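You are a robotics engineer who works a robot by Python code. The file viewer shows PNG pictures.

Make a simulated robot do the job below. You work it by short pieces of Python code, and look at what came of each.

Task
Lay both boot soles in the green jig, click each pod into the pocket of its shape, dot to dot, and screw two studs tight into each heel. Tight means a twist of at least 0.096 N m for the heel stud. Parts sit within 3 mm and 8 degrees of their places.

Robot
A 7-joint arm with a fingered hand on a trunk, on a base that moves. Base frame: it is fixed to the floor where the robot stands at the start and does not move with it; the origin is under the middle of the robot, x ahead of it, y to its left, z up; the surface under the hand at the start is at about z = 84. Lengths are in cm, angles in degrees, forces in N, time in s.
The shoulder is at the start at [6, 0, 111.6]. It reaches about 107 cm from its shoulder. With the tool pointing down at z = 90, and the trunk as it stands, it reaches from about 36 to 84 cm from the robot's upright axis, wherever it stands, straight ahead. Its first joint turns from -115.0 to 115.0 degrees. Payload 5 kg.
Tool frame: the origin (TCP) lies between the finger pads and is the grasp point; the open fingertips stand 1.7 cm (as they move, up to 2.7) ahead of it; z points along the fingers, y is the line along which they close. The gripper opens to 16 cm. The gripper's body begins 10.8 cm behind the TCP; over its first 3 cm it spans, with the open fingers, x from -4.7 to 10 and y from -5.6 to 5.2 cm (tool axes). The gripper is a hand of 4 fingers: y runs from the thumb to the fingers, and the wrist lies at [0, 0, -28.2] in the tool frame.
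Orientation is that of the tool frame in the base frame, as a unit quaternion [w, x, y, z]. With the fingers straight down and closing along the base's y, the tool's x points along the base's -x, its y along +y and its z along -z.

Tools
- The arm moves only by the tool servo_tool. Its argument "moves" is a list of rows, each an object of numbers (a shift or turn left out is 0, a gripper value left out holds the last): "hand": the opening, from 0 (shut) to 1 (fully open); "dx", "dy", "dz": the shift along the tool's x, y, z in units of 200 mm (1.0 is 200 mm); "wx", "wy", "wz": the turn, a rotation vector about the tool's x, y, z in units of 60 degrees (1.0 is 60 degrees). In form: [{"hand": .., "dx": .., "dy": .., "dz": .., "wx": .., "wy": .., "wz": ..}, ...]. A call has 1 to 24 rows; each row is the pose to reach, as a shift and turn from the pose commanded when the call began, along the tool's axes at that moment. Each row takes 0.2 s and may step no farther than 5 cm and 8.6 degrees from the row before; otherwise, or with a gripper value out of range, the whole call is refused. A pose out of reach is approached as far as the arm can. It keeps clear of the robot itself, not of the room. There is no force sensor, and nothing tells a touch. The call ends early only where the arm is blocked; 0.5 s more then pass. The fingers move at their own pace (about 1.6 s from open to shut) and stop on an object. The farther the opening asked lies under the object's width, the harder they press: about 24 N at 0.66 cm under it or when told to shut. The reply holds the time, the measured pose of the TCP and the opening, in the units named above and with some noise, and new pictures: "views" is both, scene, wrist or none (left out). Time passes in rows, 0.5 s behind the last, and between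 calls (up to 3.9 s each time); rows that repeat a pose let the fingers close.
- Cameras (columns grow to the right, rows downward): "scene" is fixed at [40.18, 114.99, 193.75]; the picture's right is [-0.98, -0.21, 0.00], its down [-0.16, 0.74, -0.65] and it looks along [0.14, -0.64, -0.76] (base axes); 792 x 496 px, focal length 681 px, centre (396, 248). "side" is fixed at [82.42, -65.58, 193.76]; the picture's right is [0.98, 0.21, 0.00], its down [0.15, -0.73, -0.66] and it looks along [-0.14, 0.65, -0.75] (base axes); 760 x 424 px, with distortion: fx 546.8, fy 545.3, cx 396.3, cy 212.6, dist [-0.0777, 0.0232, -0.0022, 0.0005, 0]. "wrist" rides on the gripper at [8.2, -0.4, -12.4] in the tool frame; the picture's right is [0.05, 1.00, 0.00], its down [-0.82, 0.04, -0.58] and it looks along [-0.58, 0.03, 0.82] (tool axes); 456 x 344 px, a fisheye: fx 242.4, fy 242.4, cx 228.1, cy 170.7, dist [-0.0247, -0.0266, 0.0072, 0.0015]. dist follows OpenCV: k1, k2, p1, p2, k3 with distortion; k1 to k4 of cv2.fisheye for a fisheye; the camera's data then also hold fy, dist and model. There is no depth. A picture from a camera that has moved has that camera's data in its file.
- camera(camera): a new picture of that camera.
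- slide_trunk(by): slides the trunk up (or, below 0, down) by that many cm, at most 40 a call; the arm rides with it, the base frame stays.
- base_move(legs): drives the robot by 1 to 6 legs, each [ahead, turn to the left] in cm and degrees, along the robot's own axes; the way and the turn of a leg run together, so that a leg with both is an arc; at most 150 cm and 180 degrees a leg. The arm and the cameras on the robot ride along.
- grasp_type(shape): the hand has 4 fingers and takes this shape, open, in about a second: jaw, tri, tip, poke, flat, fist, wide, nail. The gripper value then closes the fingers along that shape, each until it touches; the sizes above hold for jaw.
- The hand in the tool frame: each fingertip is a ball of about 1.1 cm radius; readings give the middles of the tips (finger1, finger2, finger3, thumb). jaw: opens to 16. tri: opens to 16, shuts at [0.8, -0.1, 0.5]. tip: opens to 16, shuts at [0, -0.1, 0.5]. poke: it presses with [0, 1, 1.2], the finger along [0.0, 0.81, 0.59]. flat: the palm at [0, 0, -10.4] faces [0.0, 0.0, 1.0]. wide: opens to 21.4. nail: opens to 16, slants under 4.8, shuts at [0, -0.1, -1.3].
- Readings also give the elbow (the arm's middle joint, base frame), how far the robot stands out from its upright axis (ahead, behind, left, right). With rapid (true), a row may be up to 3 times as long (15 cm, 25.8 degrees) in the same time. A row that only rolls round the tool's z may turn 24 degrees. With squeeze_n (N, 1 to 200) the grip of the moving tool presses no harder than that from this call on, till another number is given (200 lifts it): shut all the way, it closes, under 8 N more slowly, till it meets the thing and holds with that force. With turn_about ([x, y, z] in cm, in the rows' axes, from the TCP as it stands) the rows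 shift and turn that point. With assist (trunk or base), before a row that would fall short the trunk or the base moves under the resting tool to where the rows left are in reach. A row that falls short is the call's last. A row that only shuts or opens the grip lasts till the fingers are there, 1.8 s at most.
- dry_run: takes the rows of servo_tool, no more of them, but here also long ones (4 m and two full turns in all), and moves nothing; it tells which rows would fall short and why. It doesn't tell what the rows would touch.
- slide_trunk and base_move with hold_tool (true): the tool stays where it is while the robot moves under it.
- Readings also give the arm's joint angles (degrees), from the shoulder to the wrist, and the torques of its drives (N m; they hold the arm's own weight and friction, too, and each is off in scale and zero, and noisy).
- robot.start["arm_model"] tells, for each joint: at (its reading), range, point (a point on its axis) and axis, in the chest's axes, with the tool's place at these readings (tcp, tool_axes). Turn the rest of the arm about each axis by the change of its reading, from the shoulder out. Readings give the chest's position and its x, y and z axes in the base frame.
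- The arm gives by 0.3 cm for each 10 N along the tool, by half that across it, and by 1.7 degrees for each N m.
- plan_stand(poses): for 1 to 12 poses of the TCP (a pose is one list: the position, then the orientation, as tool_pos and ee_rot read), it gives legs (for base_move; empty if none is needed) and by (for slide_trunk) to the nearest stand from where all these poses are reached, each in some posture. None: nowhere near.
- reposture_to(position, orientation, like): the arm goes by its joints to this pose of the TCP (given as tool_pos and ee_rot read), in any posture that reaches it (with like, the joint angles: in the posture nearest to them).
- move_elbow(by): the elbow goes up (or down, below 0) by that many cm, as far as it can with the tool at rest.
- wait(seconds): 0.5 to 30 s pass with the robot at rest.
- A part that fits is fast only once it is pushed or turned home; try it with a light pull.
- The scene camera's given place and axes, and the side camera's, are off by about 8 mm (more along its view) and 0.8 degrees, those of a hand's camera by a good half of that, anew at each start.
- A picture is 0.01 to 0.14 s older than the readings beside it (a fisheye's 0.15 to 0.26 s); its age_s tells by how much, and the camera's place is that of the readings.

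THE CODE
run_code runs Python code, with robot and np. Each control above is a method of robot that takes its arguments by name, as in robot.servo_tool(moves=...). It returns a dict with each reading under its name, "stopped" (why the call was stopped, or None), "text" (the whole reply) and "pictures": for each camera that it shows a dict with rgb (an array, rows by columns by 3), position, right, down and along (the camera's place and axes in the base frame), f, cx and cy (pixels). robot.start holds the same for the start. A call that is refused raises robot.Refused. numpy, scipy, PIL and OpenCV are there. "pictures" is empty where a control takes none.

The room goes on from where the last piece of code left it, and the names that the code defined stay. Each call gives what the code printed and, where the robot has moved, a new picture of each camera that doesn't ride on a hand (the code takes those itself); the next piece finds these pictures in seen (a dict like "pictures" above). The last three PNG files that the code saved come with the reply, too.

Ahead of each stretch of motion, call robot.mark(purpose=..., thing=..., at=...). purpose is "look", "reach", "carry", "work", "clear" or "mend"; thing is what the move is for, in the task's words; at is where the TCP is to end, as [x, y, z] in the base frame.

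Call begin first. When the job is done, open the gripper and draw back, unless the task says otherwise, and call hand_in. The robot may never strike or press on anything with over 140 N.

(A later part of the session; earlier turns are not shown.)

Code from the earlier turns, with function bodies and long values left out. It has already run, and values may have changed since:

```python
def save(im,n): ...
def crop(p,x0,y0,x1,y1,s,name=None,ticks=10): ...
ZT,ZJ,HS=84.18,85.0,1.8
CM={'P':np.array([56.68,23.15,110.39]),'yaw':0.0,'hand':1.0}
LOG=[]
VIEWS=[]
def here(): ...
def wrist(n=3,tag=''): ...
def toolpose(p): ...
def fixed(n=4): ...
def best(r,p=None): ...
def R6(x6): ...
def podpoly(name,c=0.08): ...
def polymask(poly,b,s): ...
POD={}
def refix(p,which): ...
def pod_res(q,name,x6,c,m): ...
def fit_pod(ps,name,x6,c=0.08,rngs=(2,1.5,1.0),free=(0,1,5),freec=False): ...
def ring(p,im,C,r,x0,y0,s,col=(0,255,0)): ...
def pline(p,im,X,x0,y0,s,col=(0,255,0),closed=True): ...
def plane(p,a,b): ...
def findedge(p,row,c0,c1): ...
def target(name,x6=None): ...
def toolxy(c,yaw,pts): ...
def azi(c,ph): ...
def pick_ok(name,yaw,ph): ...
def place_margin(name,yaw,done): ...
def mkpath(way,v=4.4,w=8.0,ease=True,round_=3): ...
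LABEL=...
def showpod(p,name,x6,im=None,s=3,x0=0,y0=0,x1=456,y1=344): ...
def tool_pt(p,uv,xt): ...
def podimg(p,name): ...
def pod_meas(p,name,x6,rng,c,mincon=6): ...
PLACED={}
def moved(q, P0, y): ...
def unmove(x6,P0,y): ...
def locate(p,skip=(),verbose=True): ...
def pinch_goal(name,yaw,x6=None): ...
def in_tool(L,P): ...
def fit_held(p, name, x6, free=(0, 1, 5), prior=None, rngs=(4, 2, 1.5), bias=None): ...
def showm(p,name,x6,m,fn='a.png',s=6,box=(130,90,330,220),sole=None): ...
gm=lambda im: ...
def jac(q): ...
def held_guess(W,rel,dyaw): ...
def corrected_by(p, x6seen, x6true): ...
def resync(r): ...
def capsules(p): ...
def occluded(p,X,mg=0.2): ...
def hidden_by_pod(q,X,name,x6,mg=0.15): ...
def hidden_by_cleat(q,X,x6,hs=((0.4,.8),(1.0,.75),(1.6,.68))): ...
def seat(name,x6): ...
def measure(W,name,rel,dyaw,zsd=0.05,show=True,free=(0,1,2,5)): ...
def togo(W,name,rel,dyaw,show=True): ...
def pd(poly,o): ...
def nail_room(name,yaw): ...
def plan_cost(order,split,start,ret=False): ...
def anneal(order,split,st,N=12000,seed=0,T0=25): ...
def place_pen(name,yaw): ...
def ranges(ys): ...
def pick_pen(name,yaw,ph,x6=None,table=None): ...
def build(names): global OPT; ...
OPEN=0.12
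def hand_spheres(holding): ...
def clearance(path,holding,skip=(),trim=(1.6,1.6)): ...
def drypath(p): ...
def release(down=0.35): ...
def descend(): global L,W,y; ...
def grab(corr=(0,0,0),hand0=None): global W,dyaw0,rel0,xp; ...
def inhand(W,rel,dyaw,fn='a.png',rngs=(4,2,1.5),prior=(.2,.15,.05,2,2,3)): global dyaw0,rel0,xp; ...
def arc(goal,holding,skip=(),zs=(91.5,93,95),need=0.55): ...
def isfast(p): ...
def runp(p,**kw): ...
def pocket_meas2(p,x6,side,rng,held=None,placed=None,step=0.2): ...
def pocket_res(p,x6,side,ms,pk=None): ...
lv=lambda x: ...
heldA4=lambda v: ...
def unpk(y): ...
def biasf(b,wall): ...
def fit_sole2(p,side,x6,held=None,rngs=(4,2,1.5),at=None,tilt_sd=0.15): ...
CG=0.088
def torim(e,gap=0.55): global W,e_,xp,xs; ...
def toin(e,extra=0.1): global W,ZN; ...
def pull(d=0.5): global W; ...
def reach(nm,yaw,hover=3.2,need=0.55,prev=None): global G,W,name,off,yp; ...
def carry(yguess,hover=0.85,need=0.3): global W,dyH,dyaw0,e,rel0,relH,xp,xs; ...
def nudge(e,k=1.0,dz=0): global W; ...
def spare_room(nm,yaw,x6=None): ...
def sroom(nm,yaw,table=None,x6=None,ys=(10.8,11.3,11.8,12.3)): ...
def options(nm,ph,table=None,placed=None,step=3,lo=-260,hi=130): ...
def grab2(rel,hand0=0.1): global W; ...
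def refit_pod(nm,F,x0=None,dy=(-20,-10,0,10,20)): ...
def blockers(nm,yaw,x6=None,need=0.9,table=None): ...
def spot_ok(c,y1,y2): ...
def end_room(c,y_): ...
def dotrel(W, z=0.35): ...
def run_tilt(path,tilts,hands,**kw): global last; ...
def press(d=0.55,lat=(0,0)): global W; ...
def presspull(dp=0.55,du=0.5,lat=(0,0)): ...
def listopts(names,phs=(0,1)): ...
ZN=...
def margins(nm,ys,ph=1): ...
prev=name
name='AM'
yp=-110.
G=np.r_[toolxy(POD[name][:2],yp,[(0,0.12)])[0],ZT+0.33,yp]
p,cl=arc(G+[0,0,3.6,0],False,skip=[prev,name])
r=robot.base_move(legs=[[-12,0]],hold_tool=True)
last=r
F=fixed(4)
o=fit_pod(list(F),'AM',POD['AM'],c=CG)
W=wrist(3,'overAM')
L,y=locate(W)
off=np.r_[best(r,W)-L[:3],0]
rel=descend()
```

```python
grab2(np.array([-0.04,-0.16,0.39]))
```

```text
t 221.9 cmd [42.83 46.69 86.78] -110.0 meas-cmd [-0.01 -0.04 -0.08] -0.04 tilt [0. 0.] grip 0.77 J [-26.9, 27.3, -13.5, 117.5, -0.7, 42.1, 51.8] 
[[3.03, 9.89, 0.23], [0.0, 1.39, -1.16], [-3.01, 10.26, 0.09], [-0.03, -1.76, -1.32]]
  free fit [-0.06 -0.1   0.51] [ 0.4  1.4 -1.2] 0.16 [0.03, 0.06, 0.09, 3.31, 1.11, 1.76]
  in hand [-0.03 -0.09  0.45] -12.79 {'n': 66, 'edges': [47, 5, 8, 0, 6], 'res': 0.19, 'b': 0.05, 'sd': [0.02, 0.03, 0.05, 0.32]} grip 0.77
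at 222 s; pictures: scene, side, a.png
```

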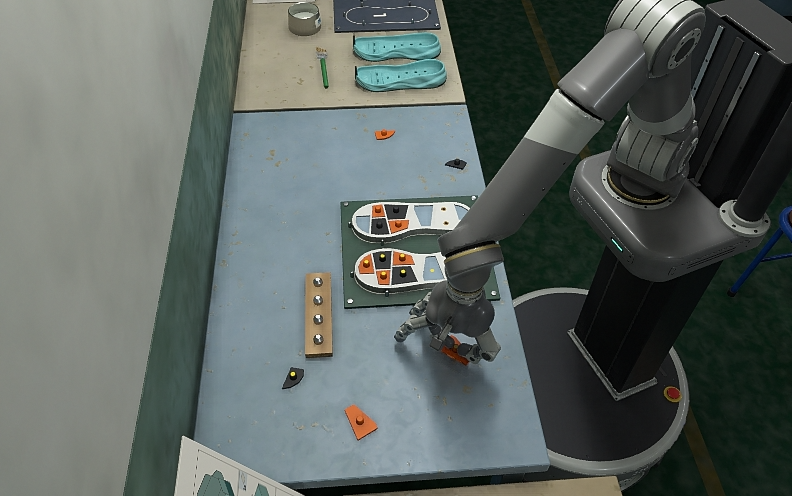

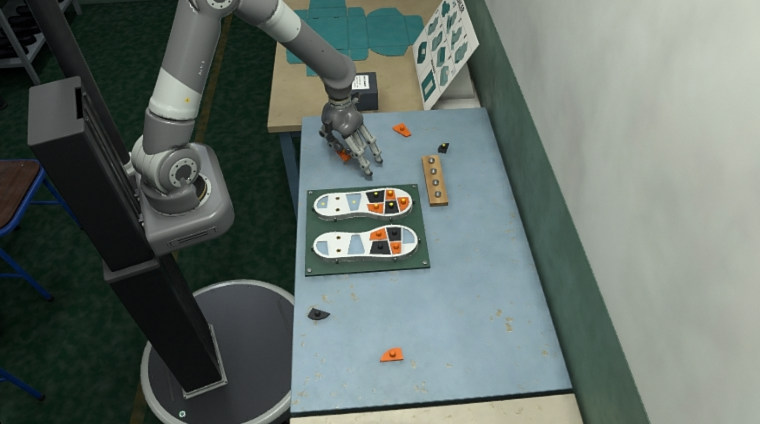

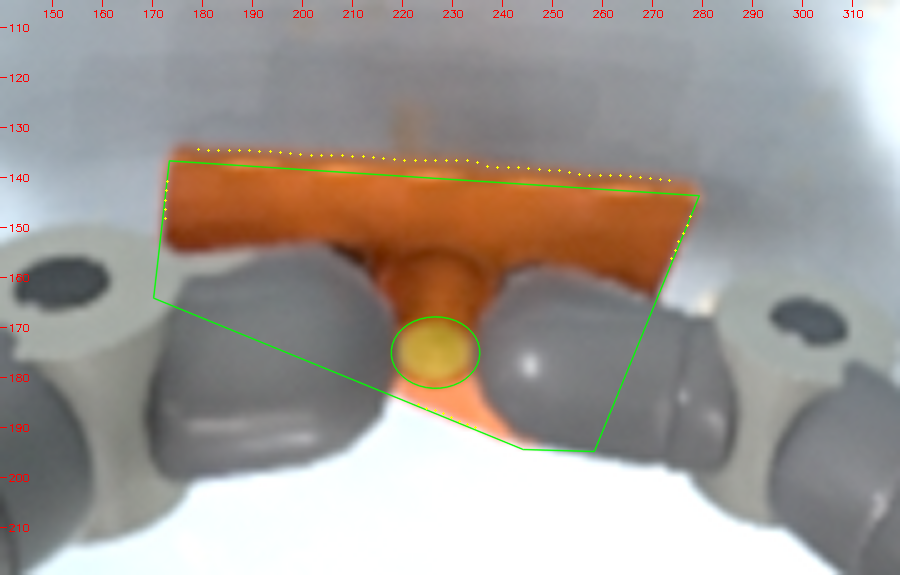

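```python
carry(30,hover=0.95); print(last['fingertips'])
```

```text
place yaw 29.7 (0, {})
path rows 22 clearance (2.8, 'A1', [50.5, 29.0, 87.8, 29.7])
t 226.6 cmd [50.5  29.   87.49] 29.7 meas-cmd [ 0.09 -0.19 -0.06] -0.28 tilt [-0.16 -0.28] grip 0.75 J [15.1, 20.6, 7.0, 126.6, -14.6, 38.5, -97.8] 
  free fit [ 0.06 -0.15  0.46] [-0.2  2.9  0.4] 0.12 [0.05, 0.03, 0.09, 3.09, 1.14, 1.7]
  in hand [ 0.04 -0.13  0.45] -12.55 {'n': 64, 'edges': [47, 5, 6, 0, 6], 'res': 0.23, 'b': 0.19, 'sd': [0.03, 0.02, 0.04, 0.28]} grip 0.75
  change [ 0.06 -0.04  0.  ] 0.24
sole {'n': 280, 'res': 0.14, 'b': 0.03} TO GO [-0.21 -0.04 -1.03 -0.38] (tool x,y [0.2  0.07] ) track [ 0.1  -0.06  0.01] J2,J4 -21.45 -7.58
[[3.03, 9.89, 0.23], [0.05, 1.26, -1.18], [-2.99, 9.96, 0.22], [-0.03, -1.76, -1.32]]
at 227 s; pictures: scene, side, b.png, a.png
```

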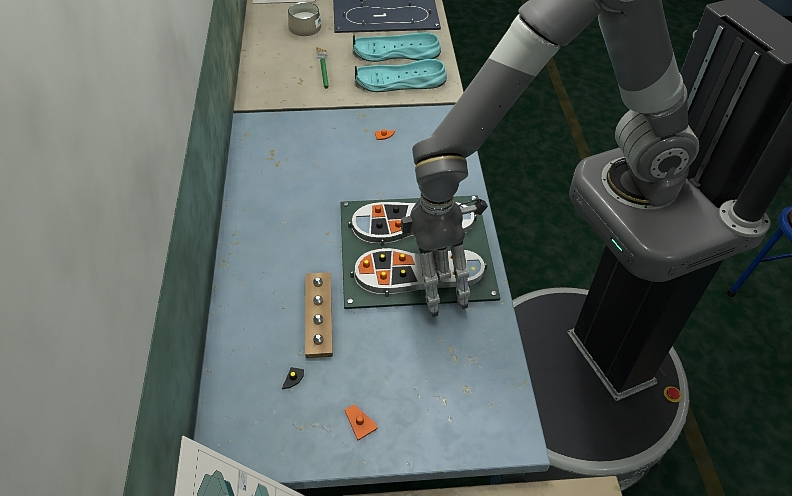

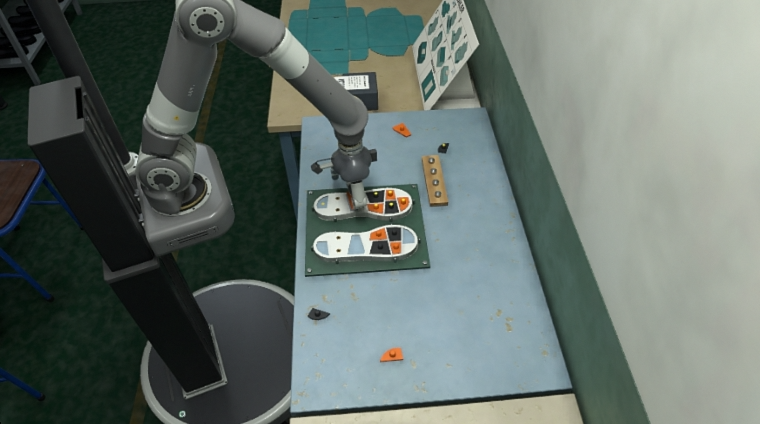

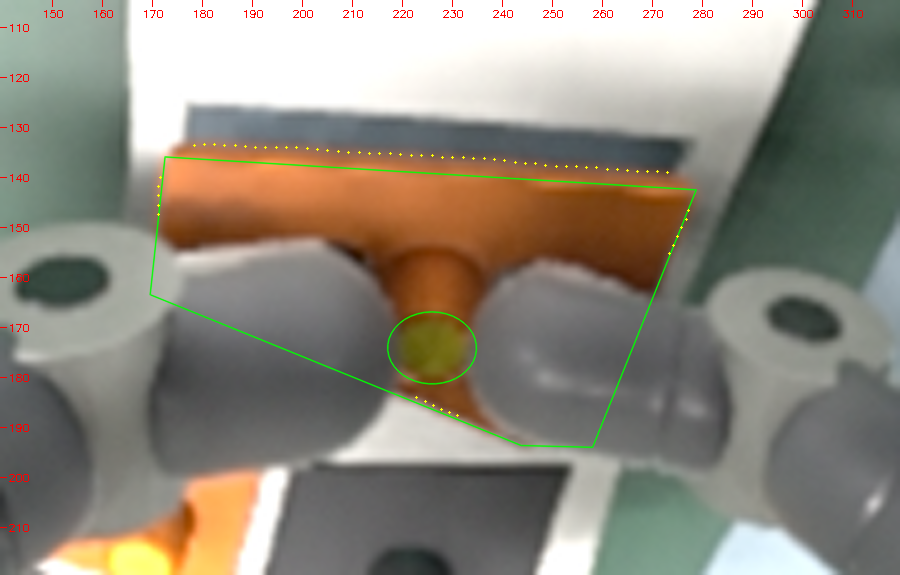

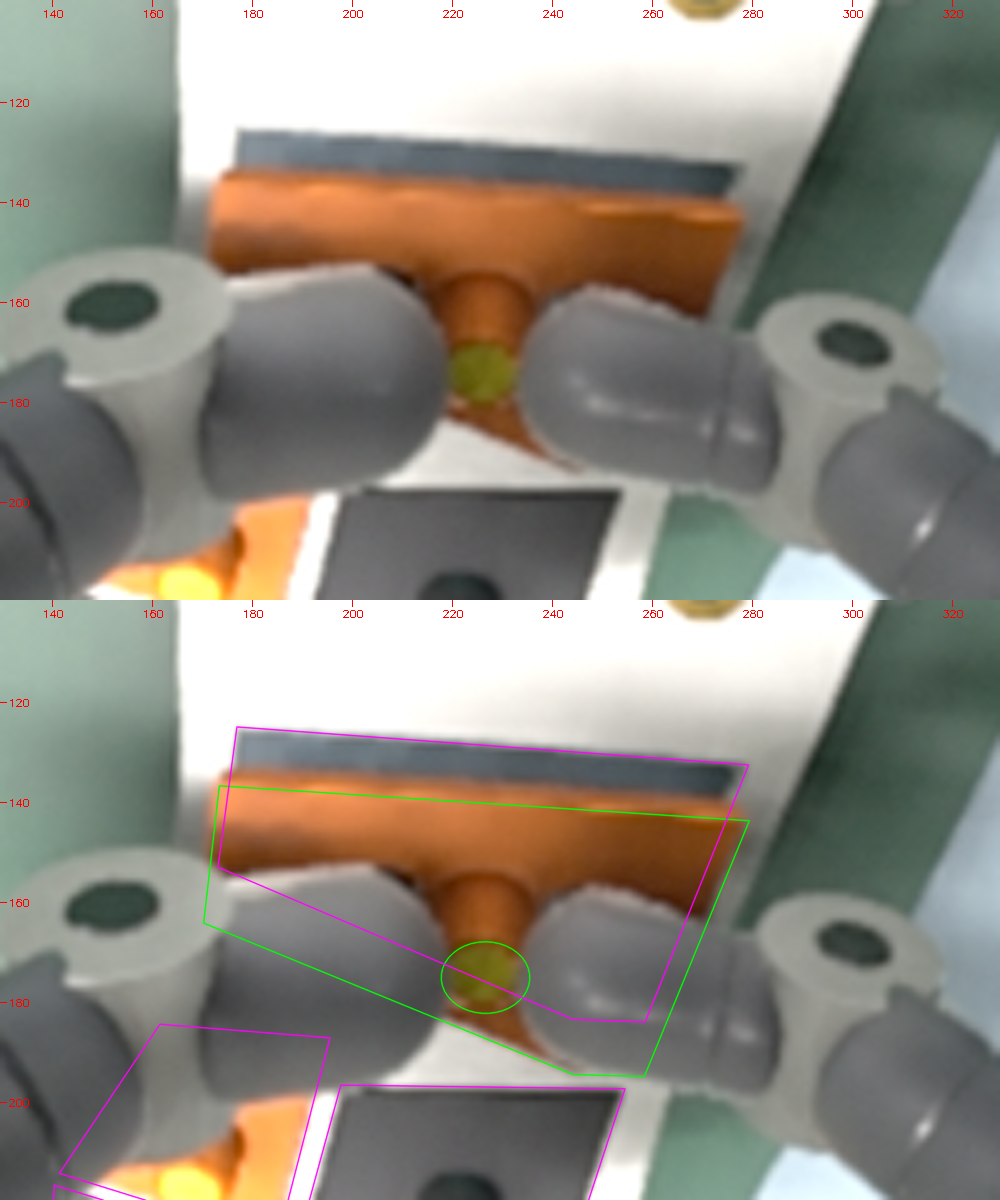

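```python
rel0=np.array([0.0,-0.12,0.48]); dyaw0=-12.65; e,xp,xs=togo(W,name,rel0,dyaw0,show=False); e,xp,xs=torim(e,gap=0.62)
```

```text
sole {'n': 280, 'res': 0.14, 'b': 0.03} TO GO [-0.2   0.   -1.01 -0.52] (tool x,y [0.17 0.1 ] ) track [ 0.1  -0.06  0.01] J2,J4 -21.45 -7.58
t 227.5 cmd [50.3 29.  87.1] 29.2 meas-cmd [ 0.08 -0.01  0.03] 0.24 tilt [-0.08 -0.14] grip 0.75 J [14.9, 20.7, 7.0, 127.3, -14.5, 37.5, -97.2] 
sole {'n': 261, 'res': 0.16, 'b': 0.02} TO GO [ 0.07 -0.06 -0.52 -0.45] (tool x,y [-0.03 -0.08] ) track [-0.01 -0.07  0.01] J2,J4 -20.78 -7.37
at 227 s; pictures: scene, side, a.png
```

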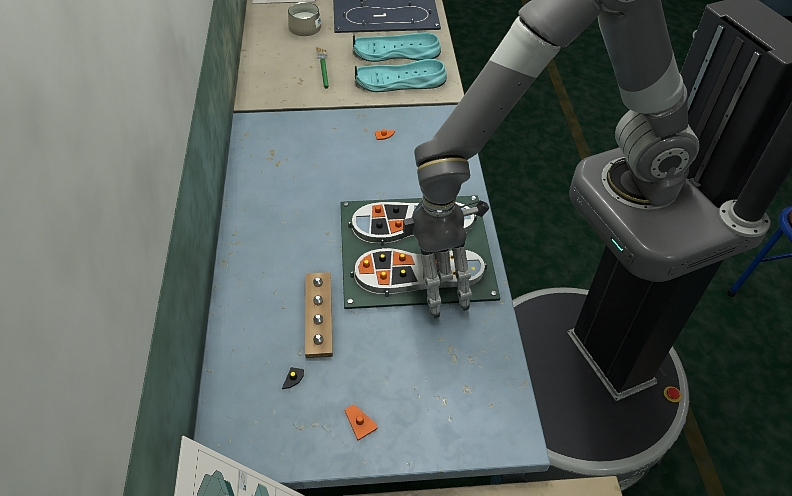

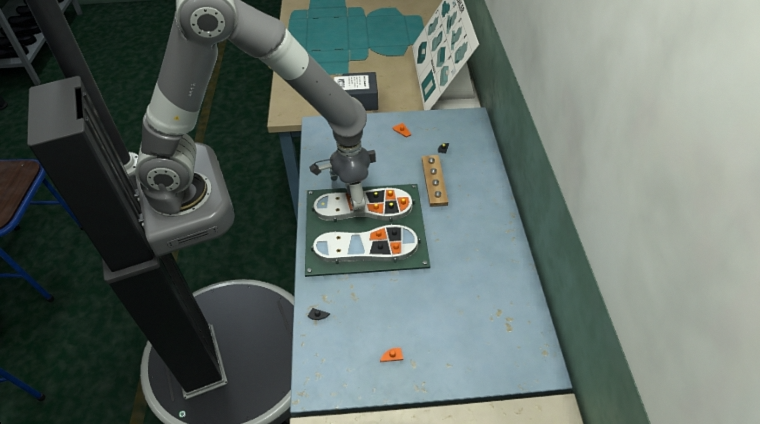

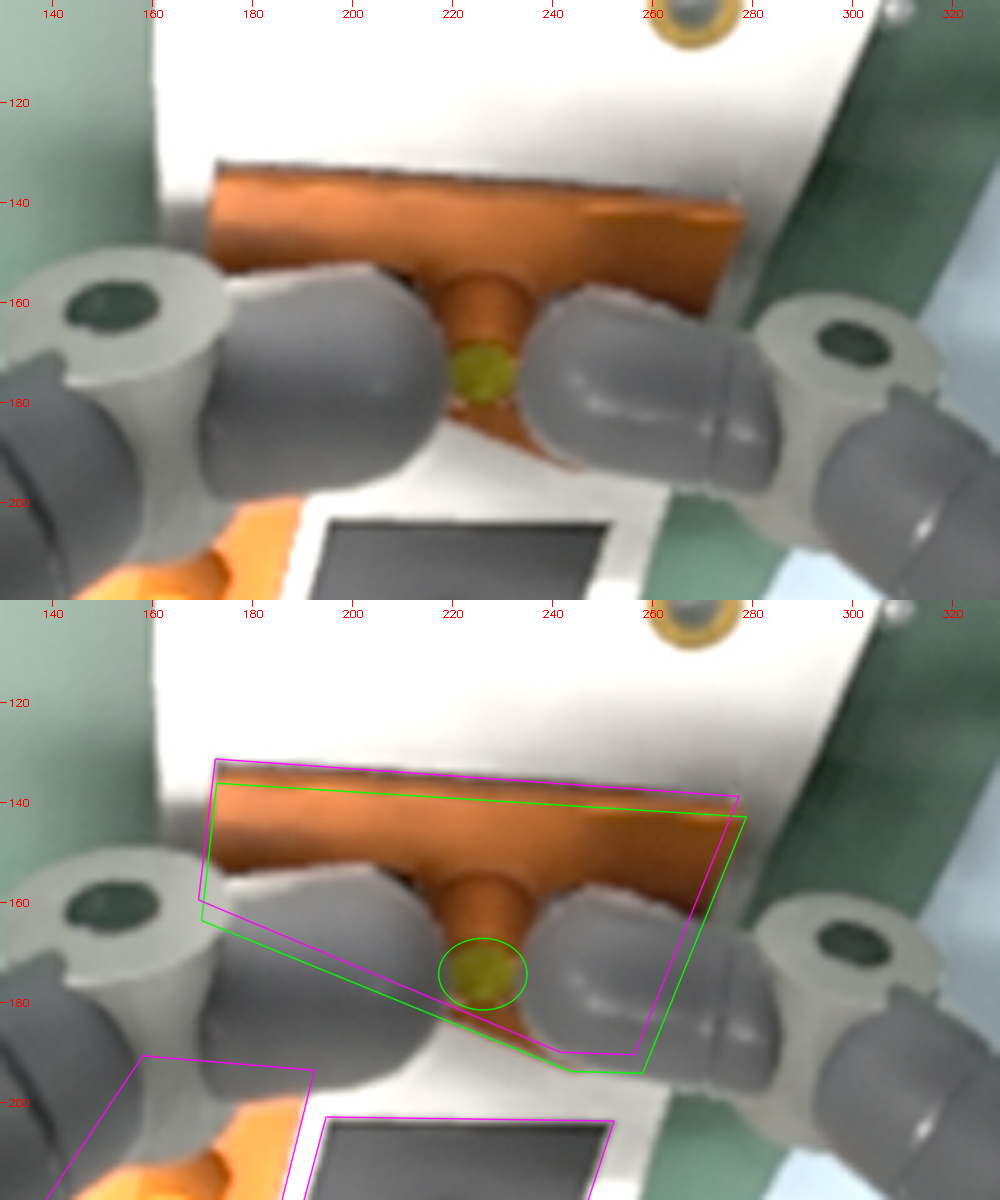

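```python
def finish(e,k=0.8,extra=0.1):
    global ZN
    e=e.copy(); e[:2]*=k; e,xp,xs=toin(e,extra)
    if e[2]>-0.25 and np.linalg.norm(e[:2])<0.15:
        ZN=float(np.clip(ZN,86.36,86.46)); presspull(0.58,0.55,tuple(e[:2]*0.5))
    else: print('NOT IN')
    return e
e=finish(e)
```

```text
t 228.4 cmd [50.35 28.95 86.48] 28.9 meas-cmd [-0.04  0.02  0.12] -0.03 tilt [-0.08 -0.14] grip 0.78 J [14.7, 21.5, 6.8, 127.1, -14.4, 36.8, -96.4] 
sole {'n': 266, 'res': 0.16, 'b': 0.03} TO GO [ 0.04 -0.05 -0.08  0.07] (tool x,y [-0.01 -0.06] ) track [-0.03  0.02  0.17] J2,J4 -19.35 -6.36
t 229.1 cmd [50.38 28.93 85.88] 28.9 meas-cmd [ 0.01 -0.1   0.49] -0.03 tilt [ 0.14 -0.08] grip 1.0 J [14.6, 21.8, 6.7, 127.2, -14.5, 36.2, -96.1] 
sole {'n': 303, 'res': 0.14, 'b': 0.04} TO GO [-0.02 -0.03  0.13  0.07] (tool x,y [ 0.04 -0.02] ) track [-0.   -0.02  0.52] J2,J4 -13.87 -4.26
t 230.0 cmd [50.38 28.93 87.01] 28.9 meas-cmd [-0.04  0.03  0.02] -0.03 tilt [ 0.03 -0.11] grip 0.66 J [14.9, 20.9, 7.0, 127.1, -14.5, 37.4, -96.7] 
sole {'n': 288, 'res': 0.16, 'b': 0.04} TO GO [-0.01 -0.04 -0.2   0.07] (tool x,y [ 0.03 -0.03] ) track [0.01 0.07 0.03] J2,J4 -20.19 -7.63
sole at pocket moved by [0.06 0.1  0.3 ]
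at 230 s; pictures: scene, side, a.png
```

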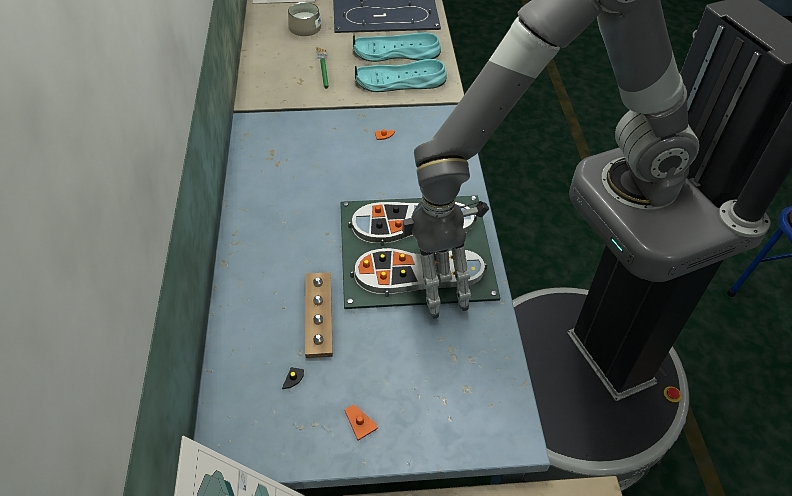

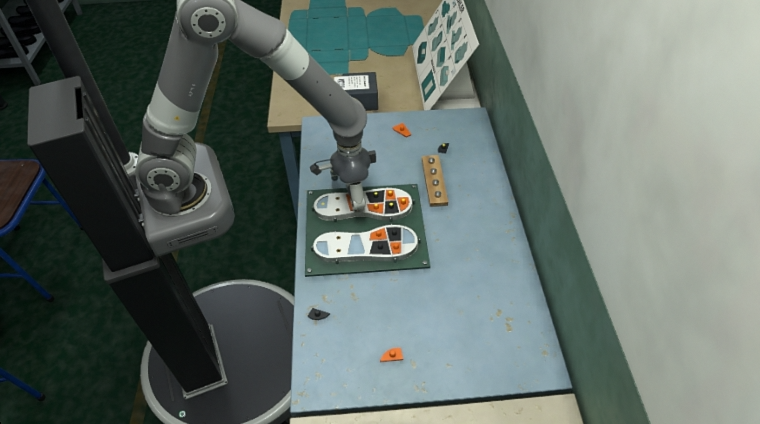

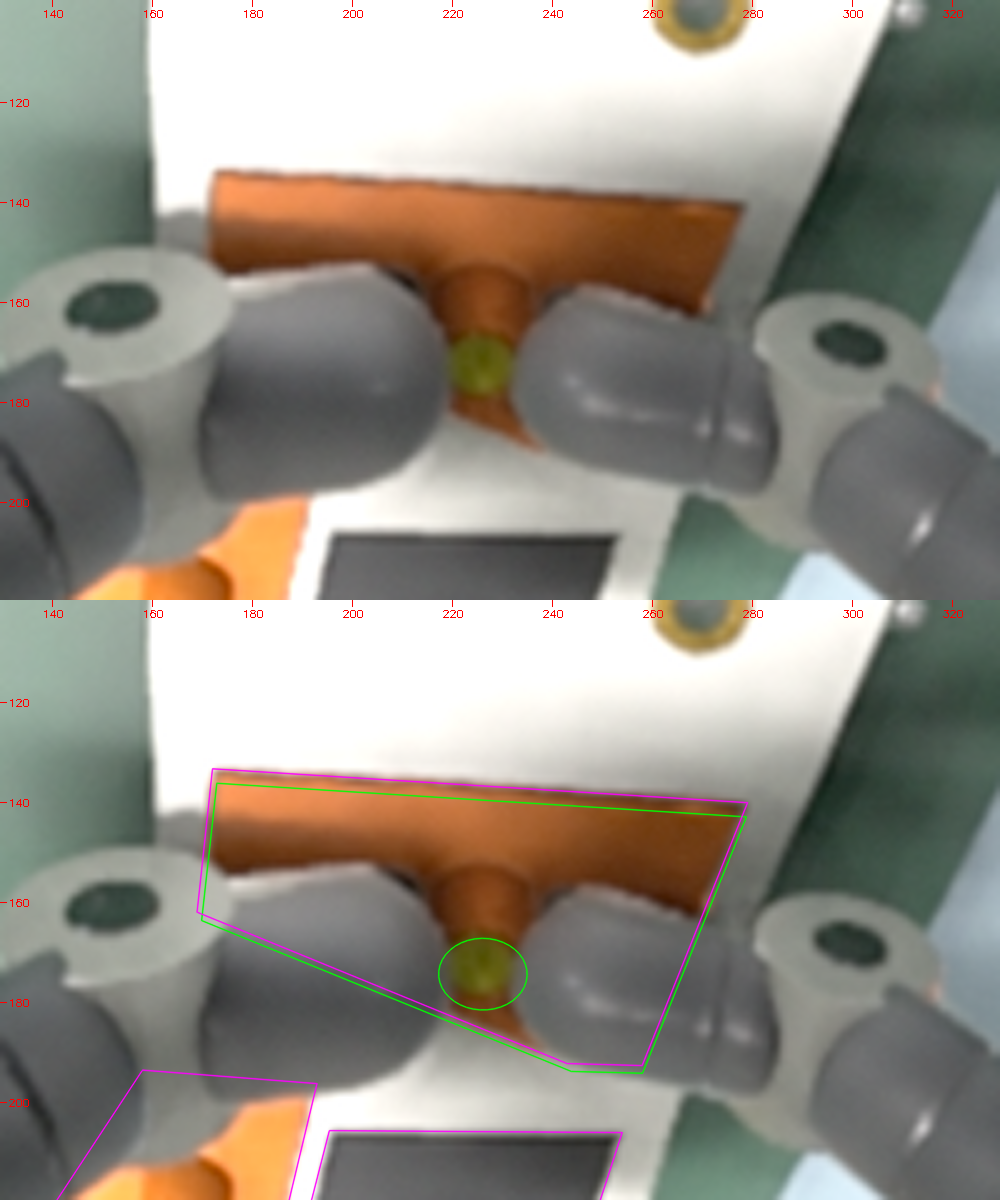

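```python
PLACED[name]=True; print(pick_pen('AH',19,1)); release(0.42); reach('AH',19)
```

```text
(0, set())
path rows 13 clearance (3.19, 'A2', [50.4, 28.9, 86.6, 28.9])
t 234.7 cmd [70.51 57.55 87.4 ] 19.0 meas-cmd [ 0.2   0.11 -0.04] 0.23 tilt [ 0.04 -0.23] grip 2.05 J [-2.0, 63.4, 4.8, 46.9, -28.5, 82.8, -91.1] 
locate [('AH', 72), ('BM', 70)] [-0.03 -0.21 -0.09  0.01 -0.01  0.07  0.34  0.04] sd [0.02 0.02 0.04]
off [0.02 0.13 0.08 0.  ] goal-L [-0.14 -0.04 -3.12 -0.11]
at 235 s; pictures: scene, side, b.png
```

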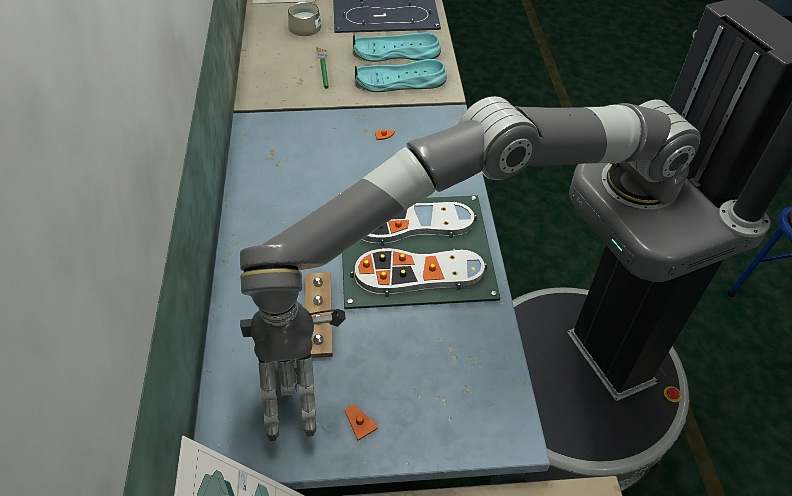

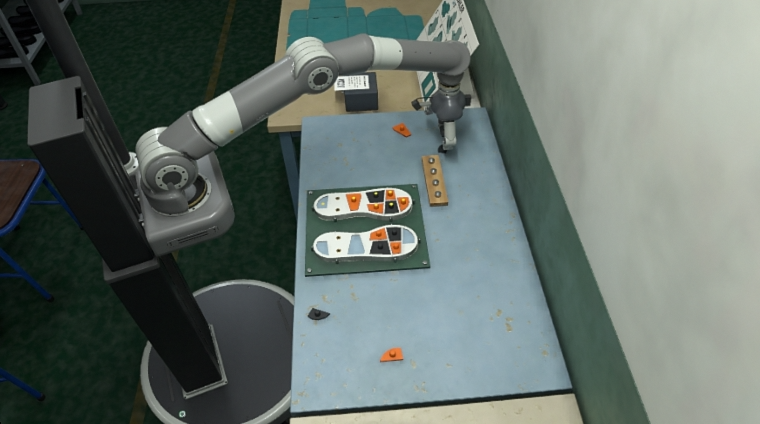

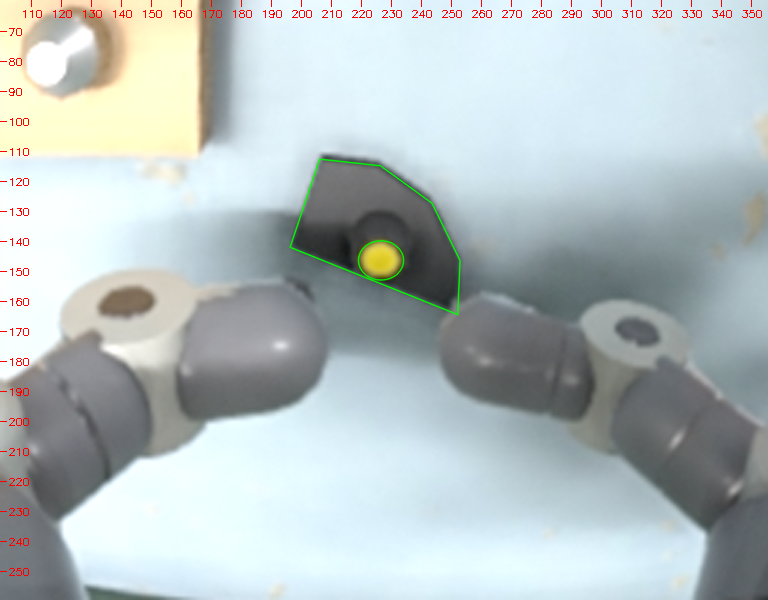

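```python
L,y=locate(W,verbose=False); off[:2]=(off[:2]+(G-L)[:2])/2; off[2]=0.0; rel=descend(); print(dotrel(W,rel[2]))
```

```text
t 235.9 cmd [70.45 57.59 84.2 ] 19.0 meas-cmd [-0.    0.15  0.17] 0.23 tilt [ 0.13 -0.09] grip 2.04 J [-2.0, 65.4, 5.0, 47.7, -27.7, 79.3, -89.5] 
locate [('AH', 37), ('BM', 52)] [ 0.09 -0.14 -0.05  0.01 -0.03 -0.06  0.46 -0.1 ] sd [0.02 0.02 0.04]
pod in tool [ 0.01 -0.21  0.43] tips [-0.02, 2.01, -1.14] [0.04, -2.22, -1.39] J2 -37.7
(array([ 0.05, -0.23,  0.43]), array([224.22, 174.51]))
at 236 s; pictures: scene, side, a.png
```

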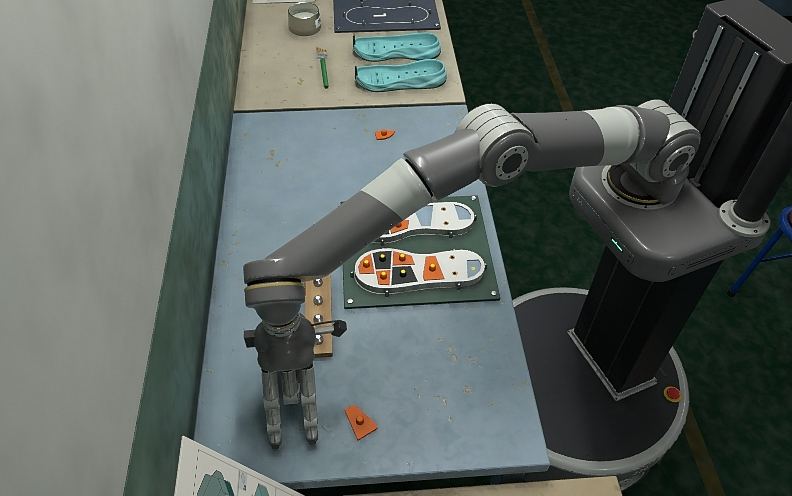

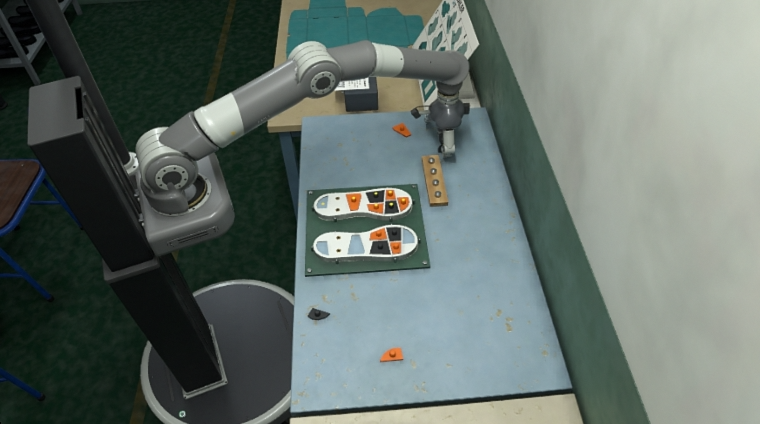

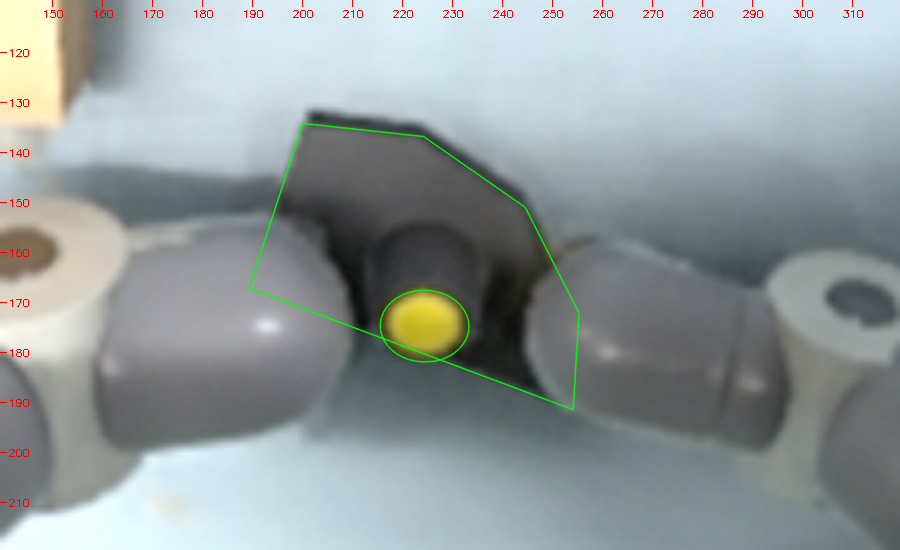

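```python
grab2(np.array([0.02,-0.21,0.43]),hand0=0.097)
```

```text
t 238.1 cmd [70.46 57.51 86.73] 19.0 meas-cmd [-0.09  0.04  0.07] 0.23 tilt [ 0.04 -0.23] grip 0.9 J [-1.9, 63.3, 4.9, 48.0, -28.2, 81.6, -90.6] 
[[3.02, 10.03, 0.21], [0.04, 1.44, -1.3], [-2.97, 10.08, 0.13], [0.01, -1.74, -1.47]]
  free fit [ 0.01 -0.14  0.42] [-1.4  0.8  1.5] 0.12 [0.1, 0.04, 0.24, 2.75, 3.84, 1.64]
  in hand [-0.02 -0.13  0.45] -14.74 {'n': 28, 'edges': [0, 3, 9, 8, 8], 'res': 0.12, 'b': 0.03, 'sd': [0.03, 0.02, 0.05, 0.94]} grip 0.9
at 238 s; pictures: scene, side, a.png
```

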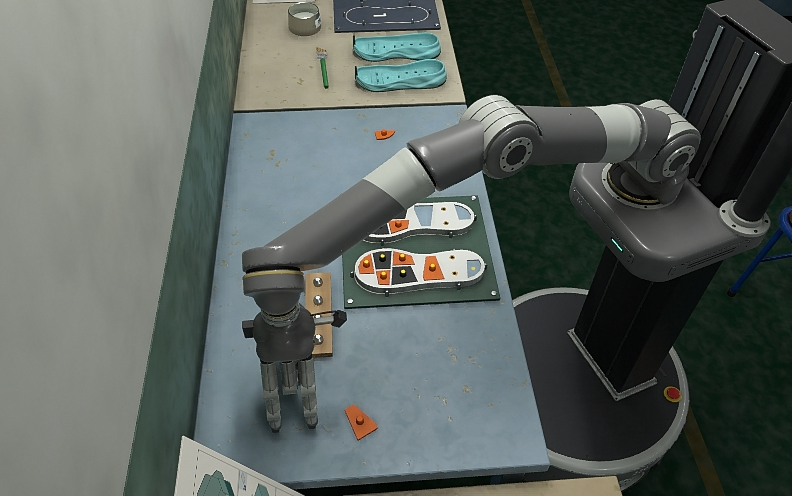

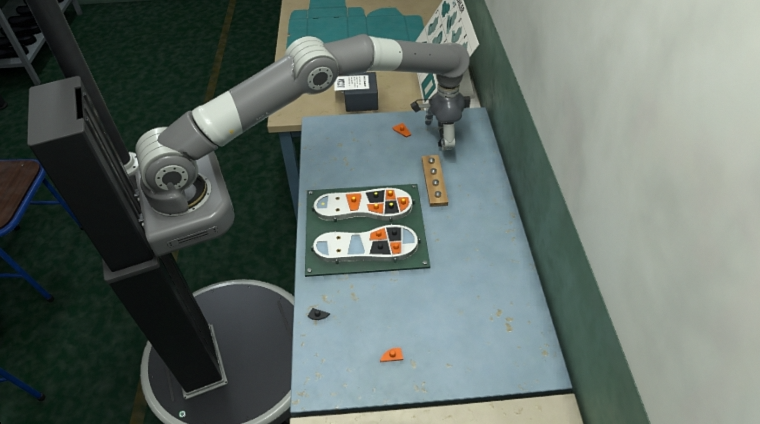

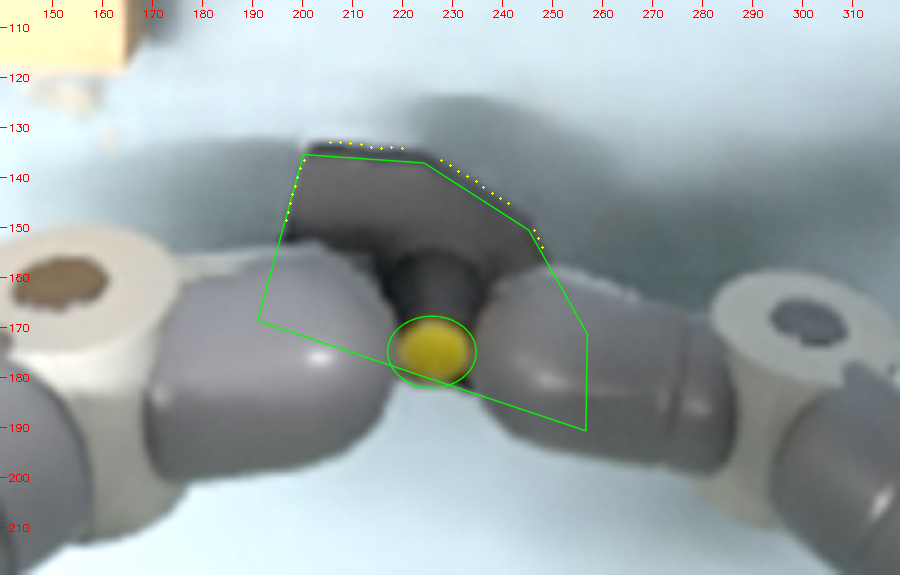

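```python
carry(32,hover=0.95); print(last['fingertips'])
```

```text
place yaw 31.7 (0, {})
path rows 14 clearance (3.18, 'stud', [70.5, 57.5, 86.7, 19.0])
t 241.4 cmd [42.53 26.59 87.48] 31.7 meas-cmd [-0.16  0.08  0.05] 0.02 tilt [-0.27 -0.31] grip 0.72 J [13.6, 12.0, 8.3, 140.4, -12.1, 32.6, -95.9] 
  free fit [ 0.24 -0.23  0.09] [1.3 2.4 0.3] 0.15 [0.14, 0.08, 0.39, 3.74, 5.65, 1.6]
  in hand [ 0.04 -0.26  0.44] -14.57 {'n': 19, 'edges': [0, 3, 0, 8, 8], 'res': 0.22, 'b': 0.27, 'sd': [0.03, 0.03, 0.04, 0.65]} grip 0.72
  change [ 0.06 -0.13 -0.01] 0.17
sole {'n': 282, 'res': 0.2, 'b': 0.0} TO GO [ 0.05 -0.12 -1.03 -0.55] (tool x,y [ 0.02 -0.13] ) track [-0.18  0.08  0.04] J2,J4 -16.02 -6.71
[[3.02, 10.03, 0.21], [0.02, 1.33, -1.18], [-2.97, 10.08, 0.13], [-0.06, -1.65, -1.24]]
at 241 s; pictures: scene, side, b.png, a.png
```

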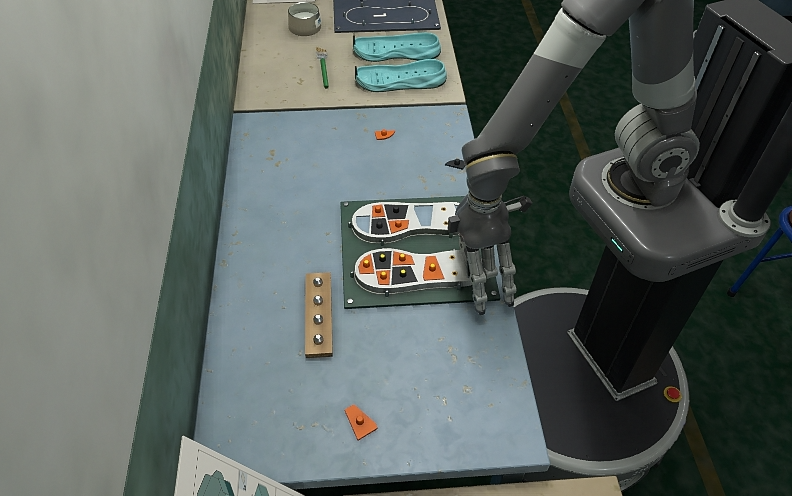

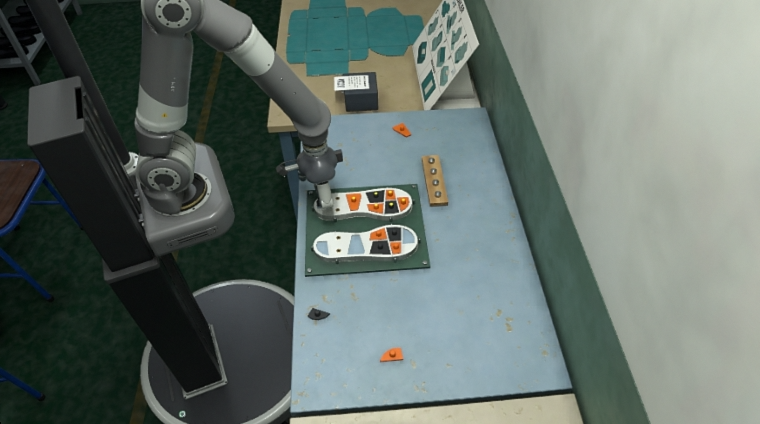

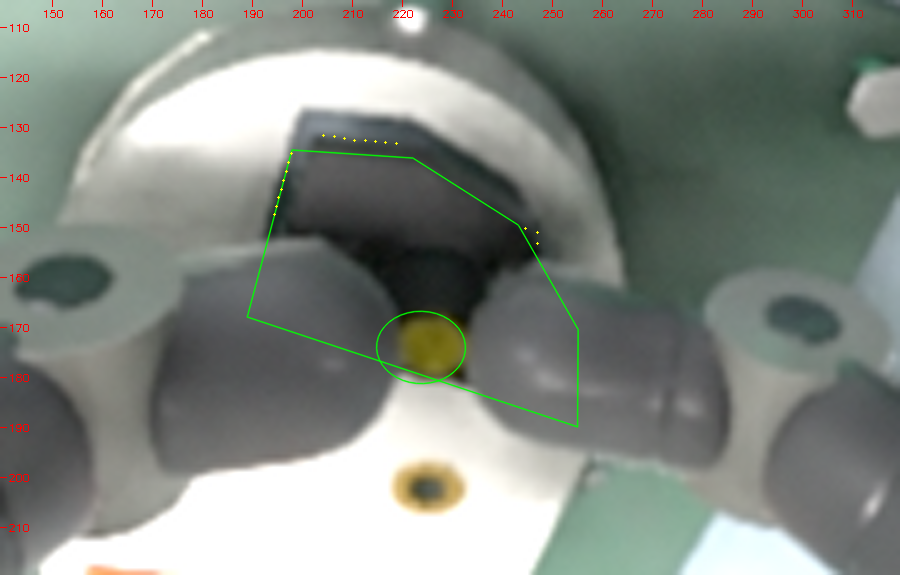

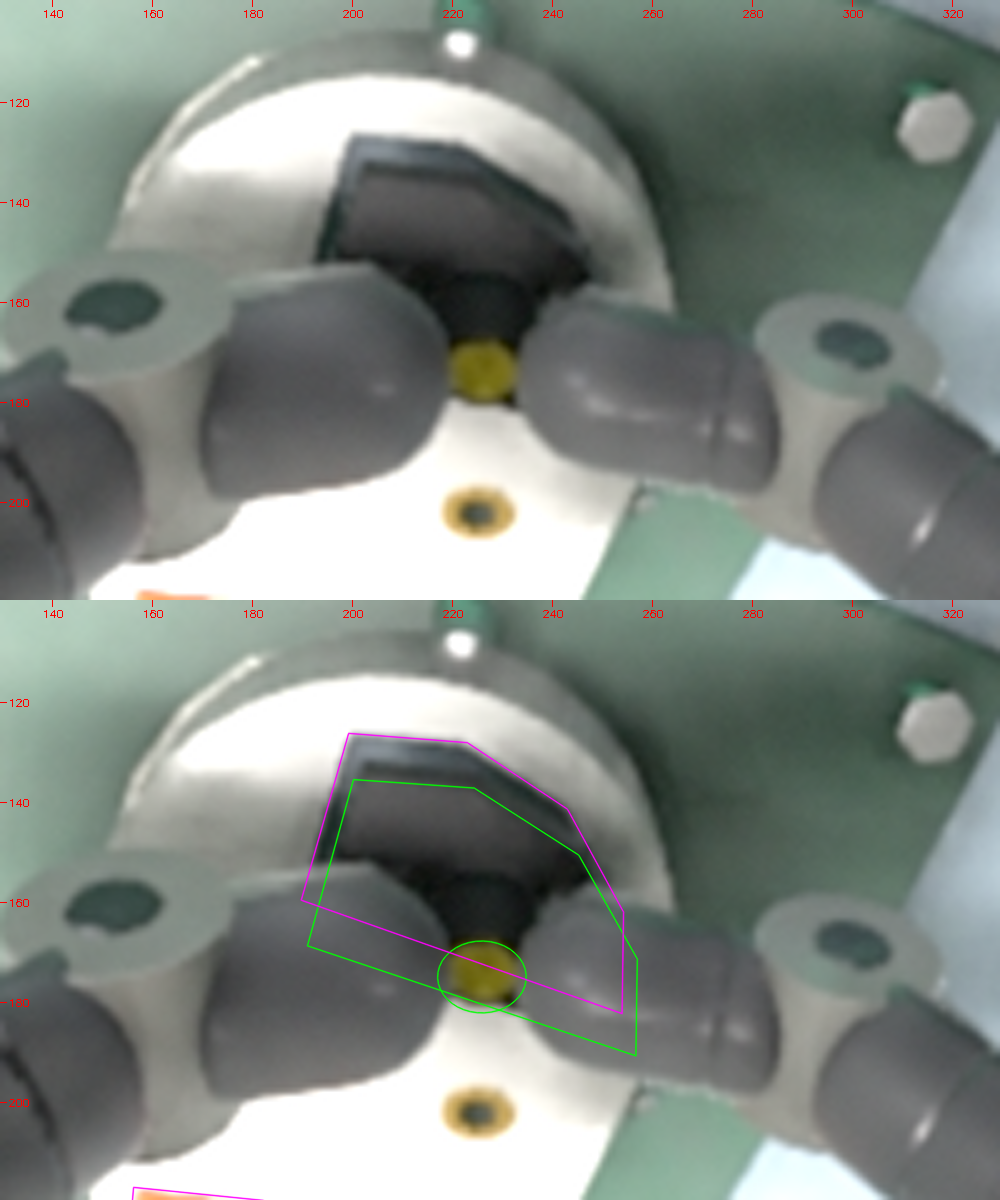

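```python
print(dotrel(W,0.52),dotrel(VIEWS[-2],0.45)); rel0=np.array([-0.01,-0.13,0.52]); e,xp,xs=togo(W,name,rel0,dyaw0,show=False); e[:2]+=[-0.04,-0.02]; e,xp,xs=torim(e,gap=0.64)
```

```text
(array([ 0.05, -0.11,  0.52]), array([226.3 , 173.52])) (array([ 0.01, -0.08,  0.45]), array([226.78, 174.85]))
sole {'n': 282, 'res': 0.2, 'b': 0.0} TO GO [ 0.06 -0.12 -0.96 -0.55] (tool x,y [ 0.02 -0.13] ) track [-0.18  0.08  0.04] J2,J4 -16.02 -6.71
t 242.2 cmd [42.55 26.45 87.16] 31.1 meas-cmd [-0.04 -0.06  0.11] -0.01 tilt [-0.16 -0.28] grip 0.72 J [13.8, 12.5, 8.0, 140.4, -12.1, 31.9, -95.6] 
sole {'n': 284, 'res': 0.19, 'b': 0.01} TO GO [-0.1   0.09 -0.62 -0.05] (tool x,y [0.04 0.13] ) track [-0.06 -0.02  0.06] J2,J4 -15.4 -6.47
at 242 s; pictures: scene, side, a.png
```

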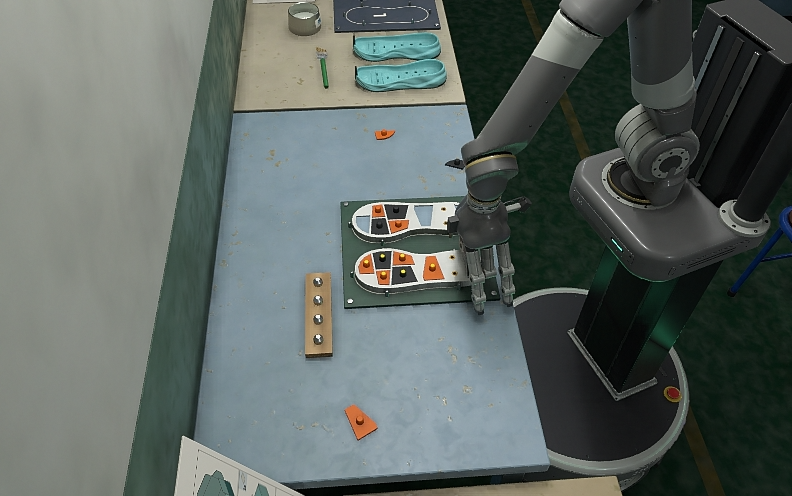

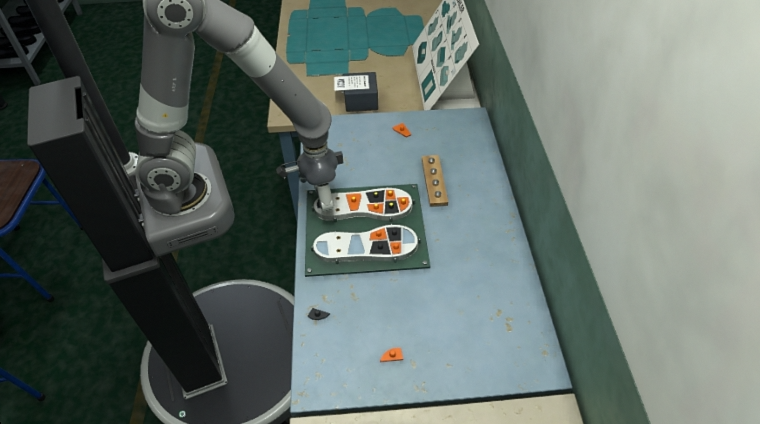

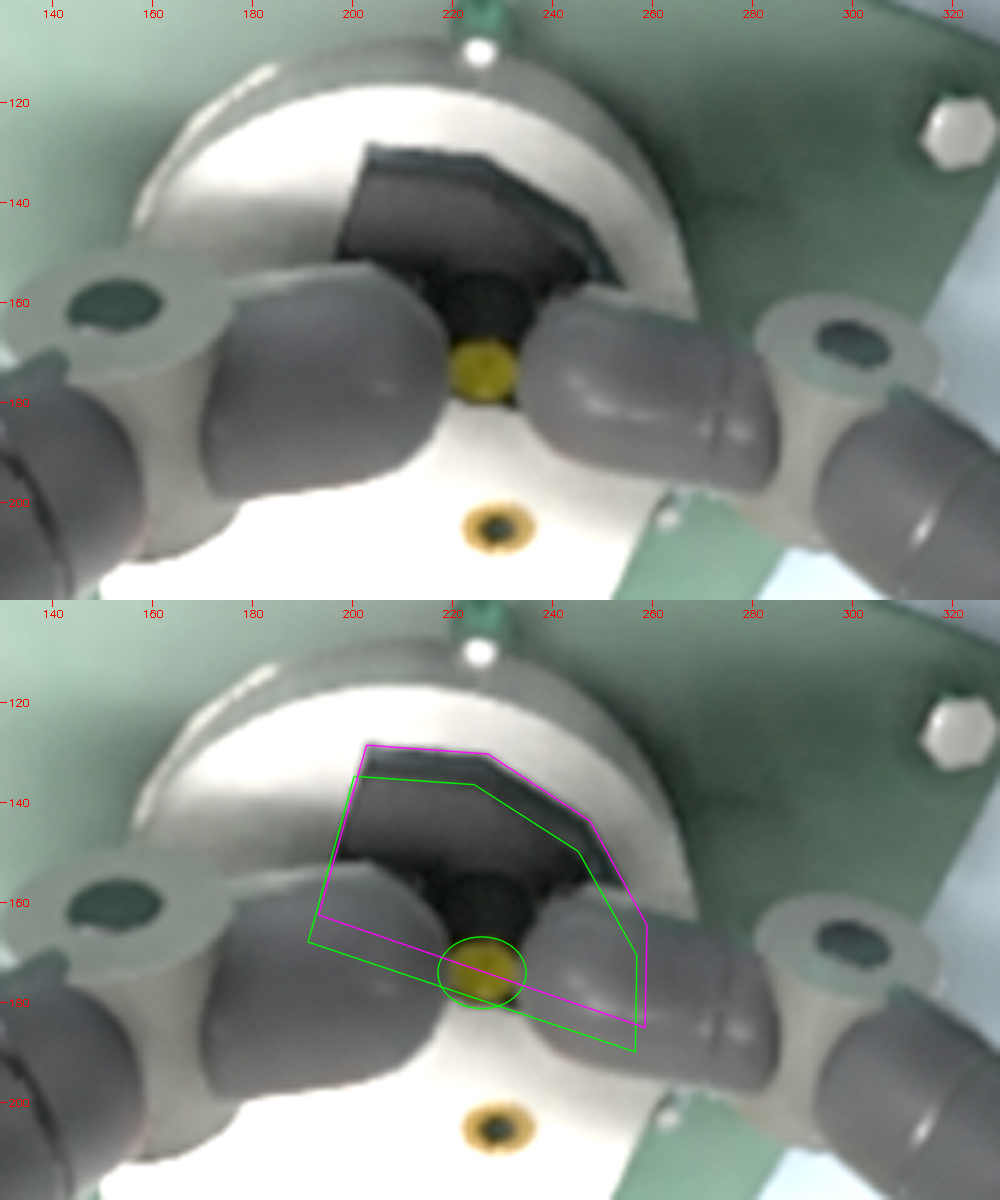

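```python
e=finish(e,k=0.65)
```

```text
t 243.2 cmd [42.49 26.51 86.44] 31.1 meas-cmd [0.06 0.13 0.09] 0.02 tilt [-0.08 -0.14] grip 0.78 J [13.6, 13.6, 7.9, 140.4, -12.1, 30.5, -94.8] 
sole {'n': 289, 'res': 0.2, 'b': 0.04} TO GO [-0.07  0.02 -0.04  0.15] (tool x,y [0.05 0.05] ) track [0.06 0.09 0.14] J2,J4 -14.78 -6.3
t 243.9 cmd [42.45 26.51 85.88] 31.1 meas-cmd [0.07 0.06 0.46] 0.02 tilt [ 0.03 -0.11] grip 0.98 J [13.4, 13.8, 7.7, 140.6, -12.3, 29.9, -94.2] 
sole {'n': 291, 'res': 0.2, 'b': 0.02} TO GO [-0.04  0.    0.15  0.19] (tool x,y [0.03 0.02] ) track [0.05 0.01 0.58] J2,J4 -9.81 -2.41
t 244.9 cmd [42.45 26.51 87.01] 31.1 meas-cmd [ 0.02 -0.01 -0.09] 0.02 tilt [-0.19 -0.17] grip 0.67 J [13.8, 12.9, 8.1, 140.4, -12.1, 31.4, -95.3] 
sole {'n': 275, 'res': 0.2, 'b': 0.04} TO GO [ 0.03  0.05 -0.16  0.14] (tool x,y [-0.05  0.02] ) track [ 0.08  0.01 -0.05] J2,J4 -16.59 -6.57
sole at pocket moved by [0.22 0.02 0.07]
at 245 s; pictures: scene, side, a.png
```

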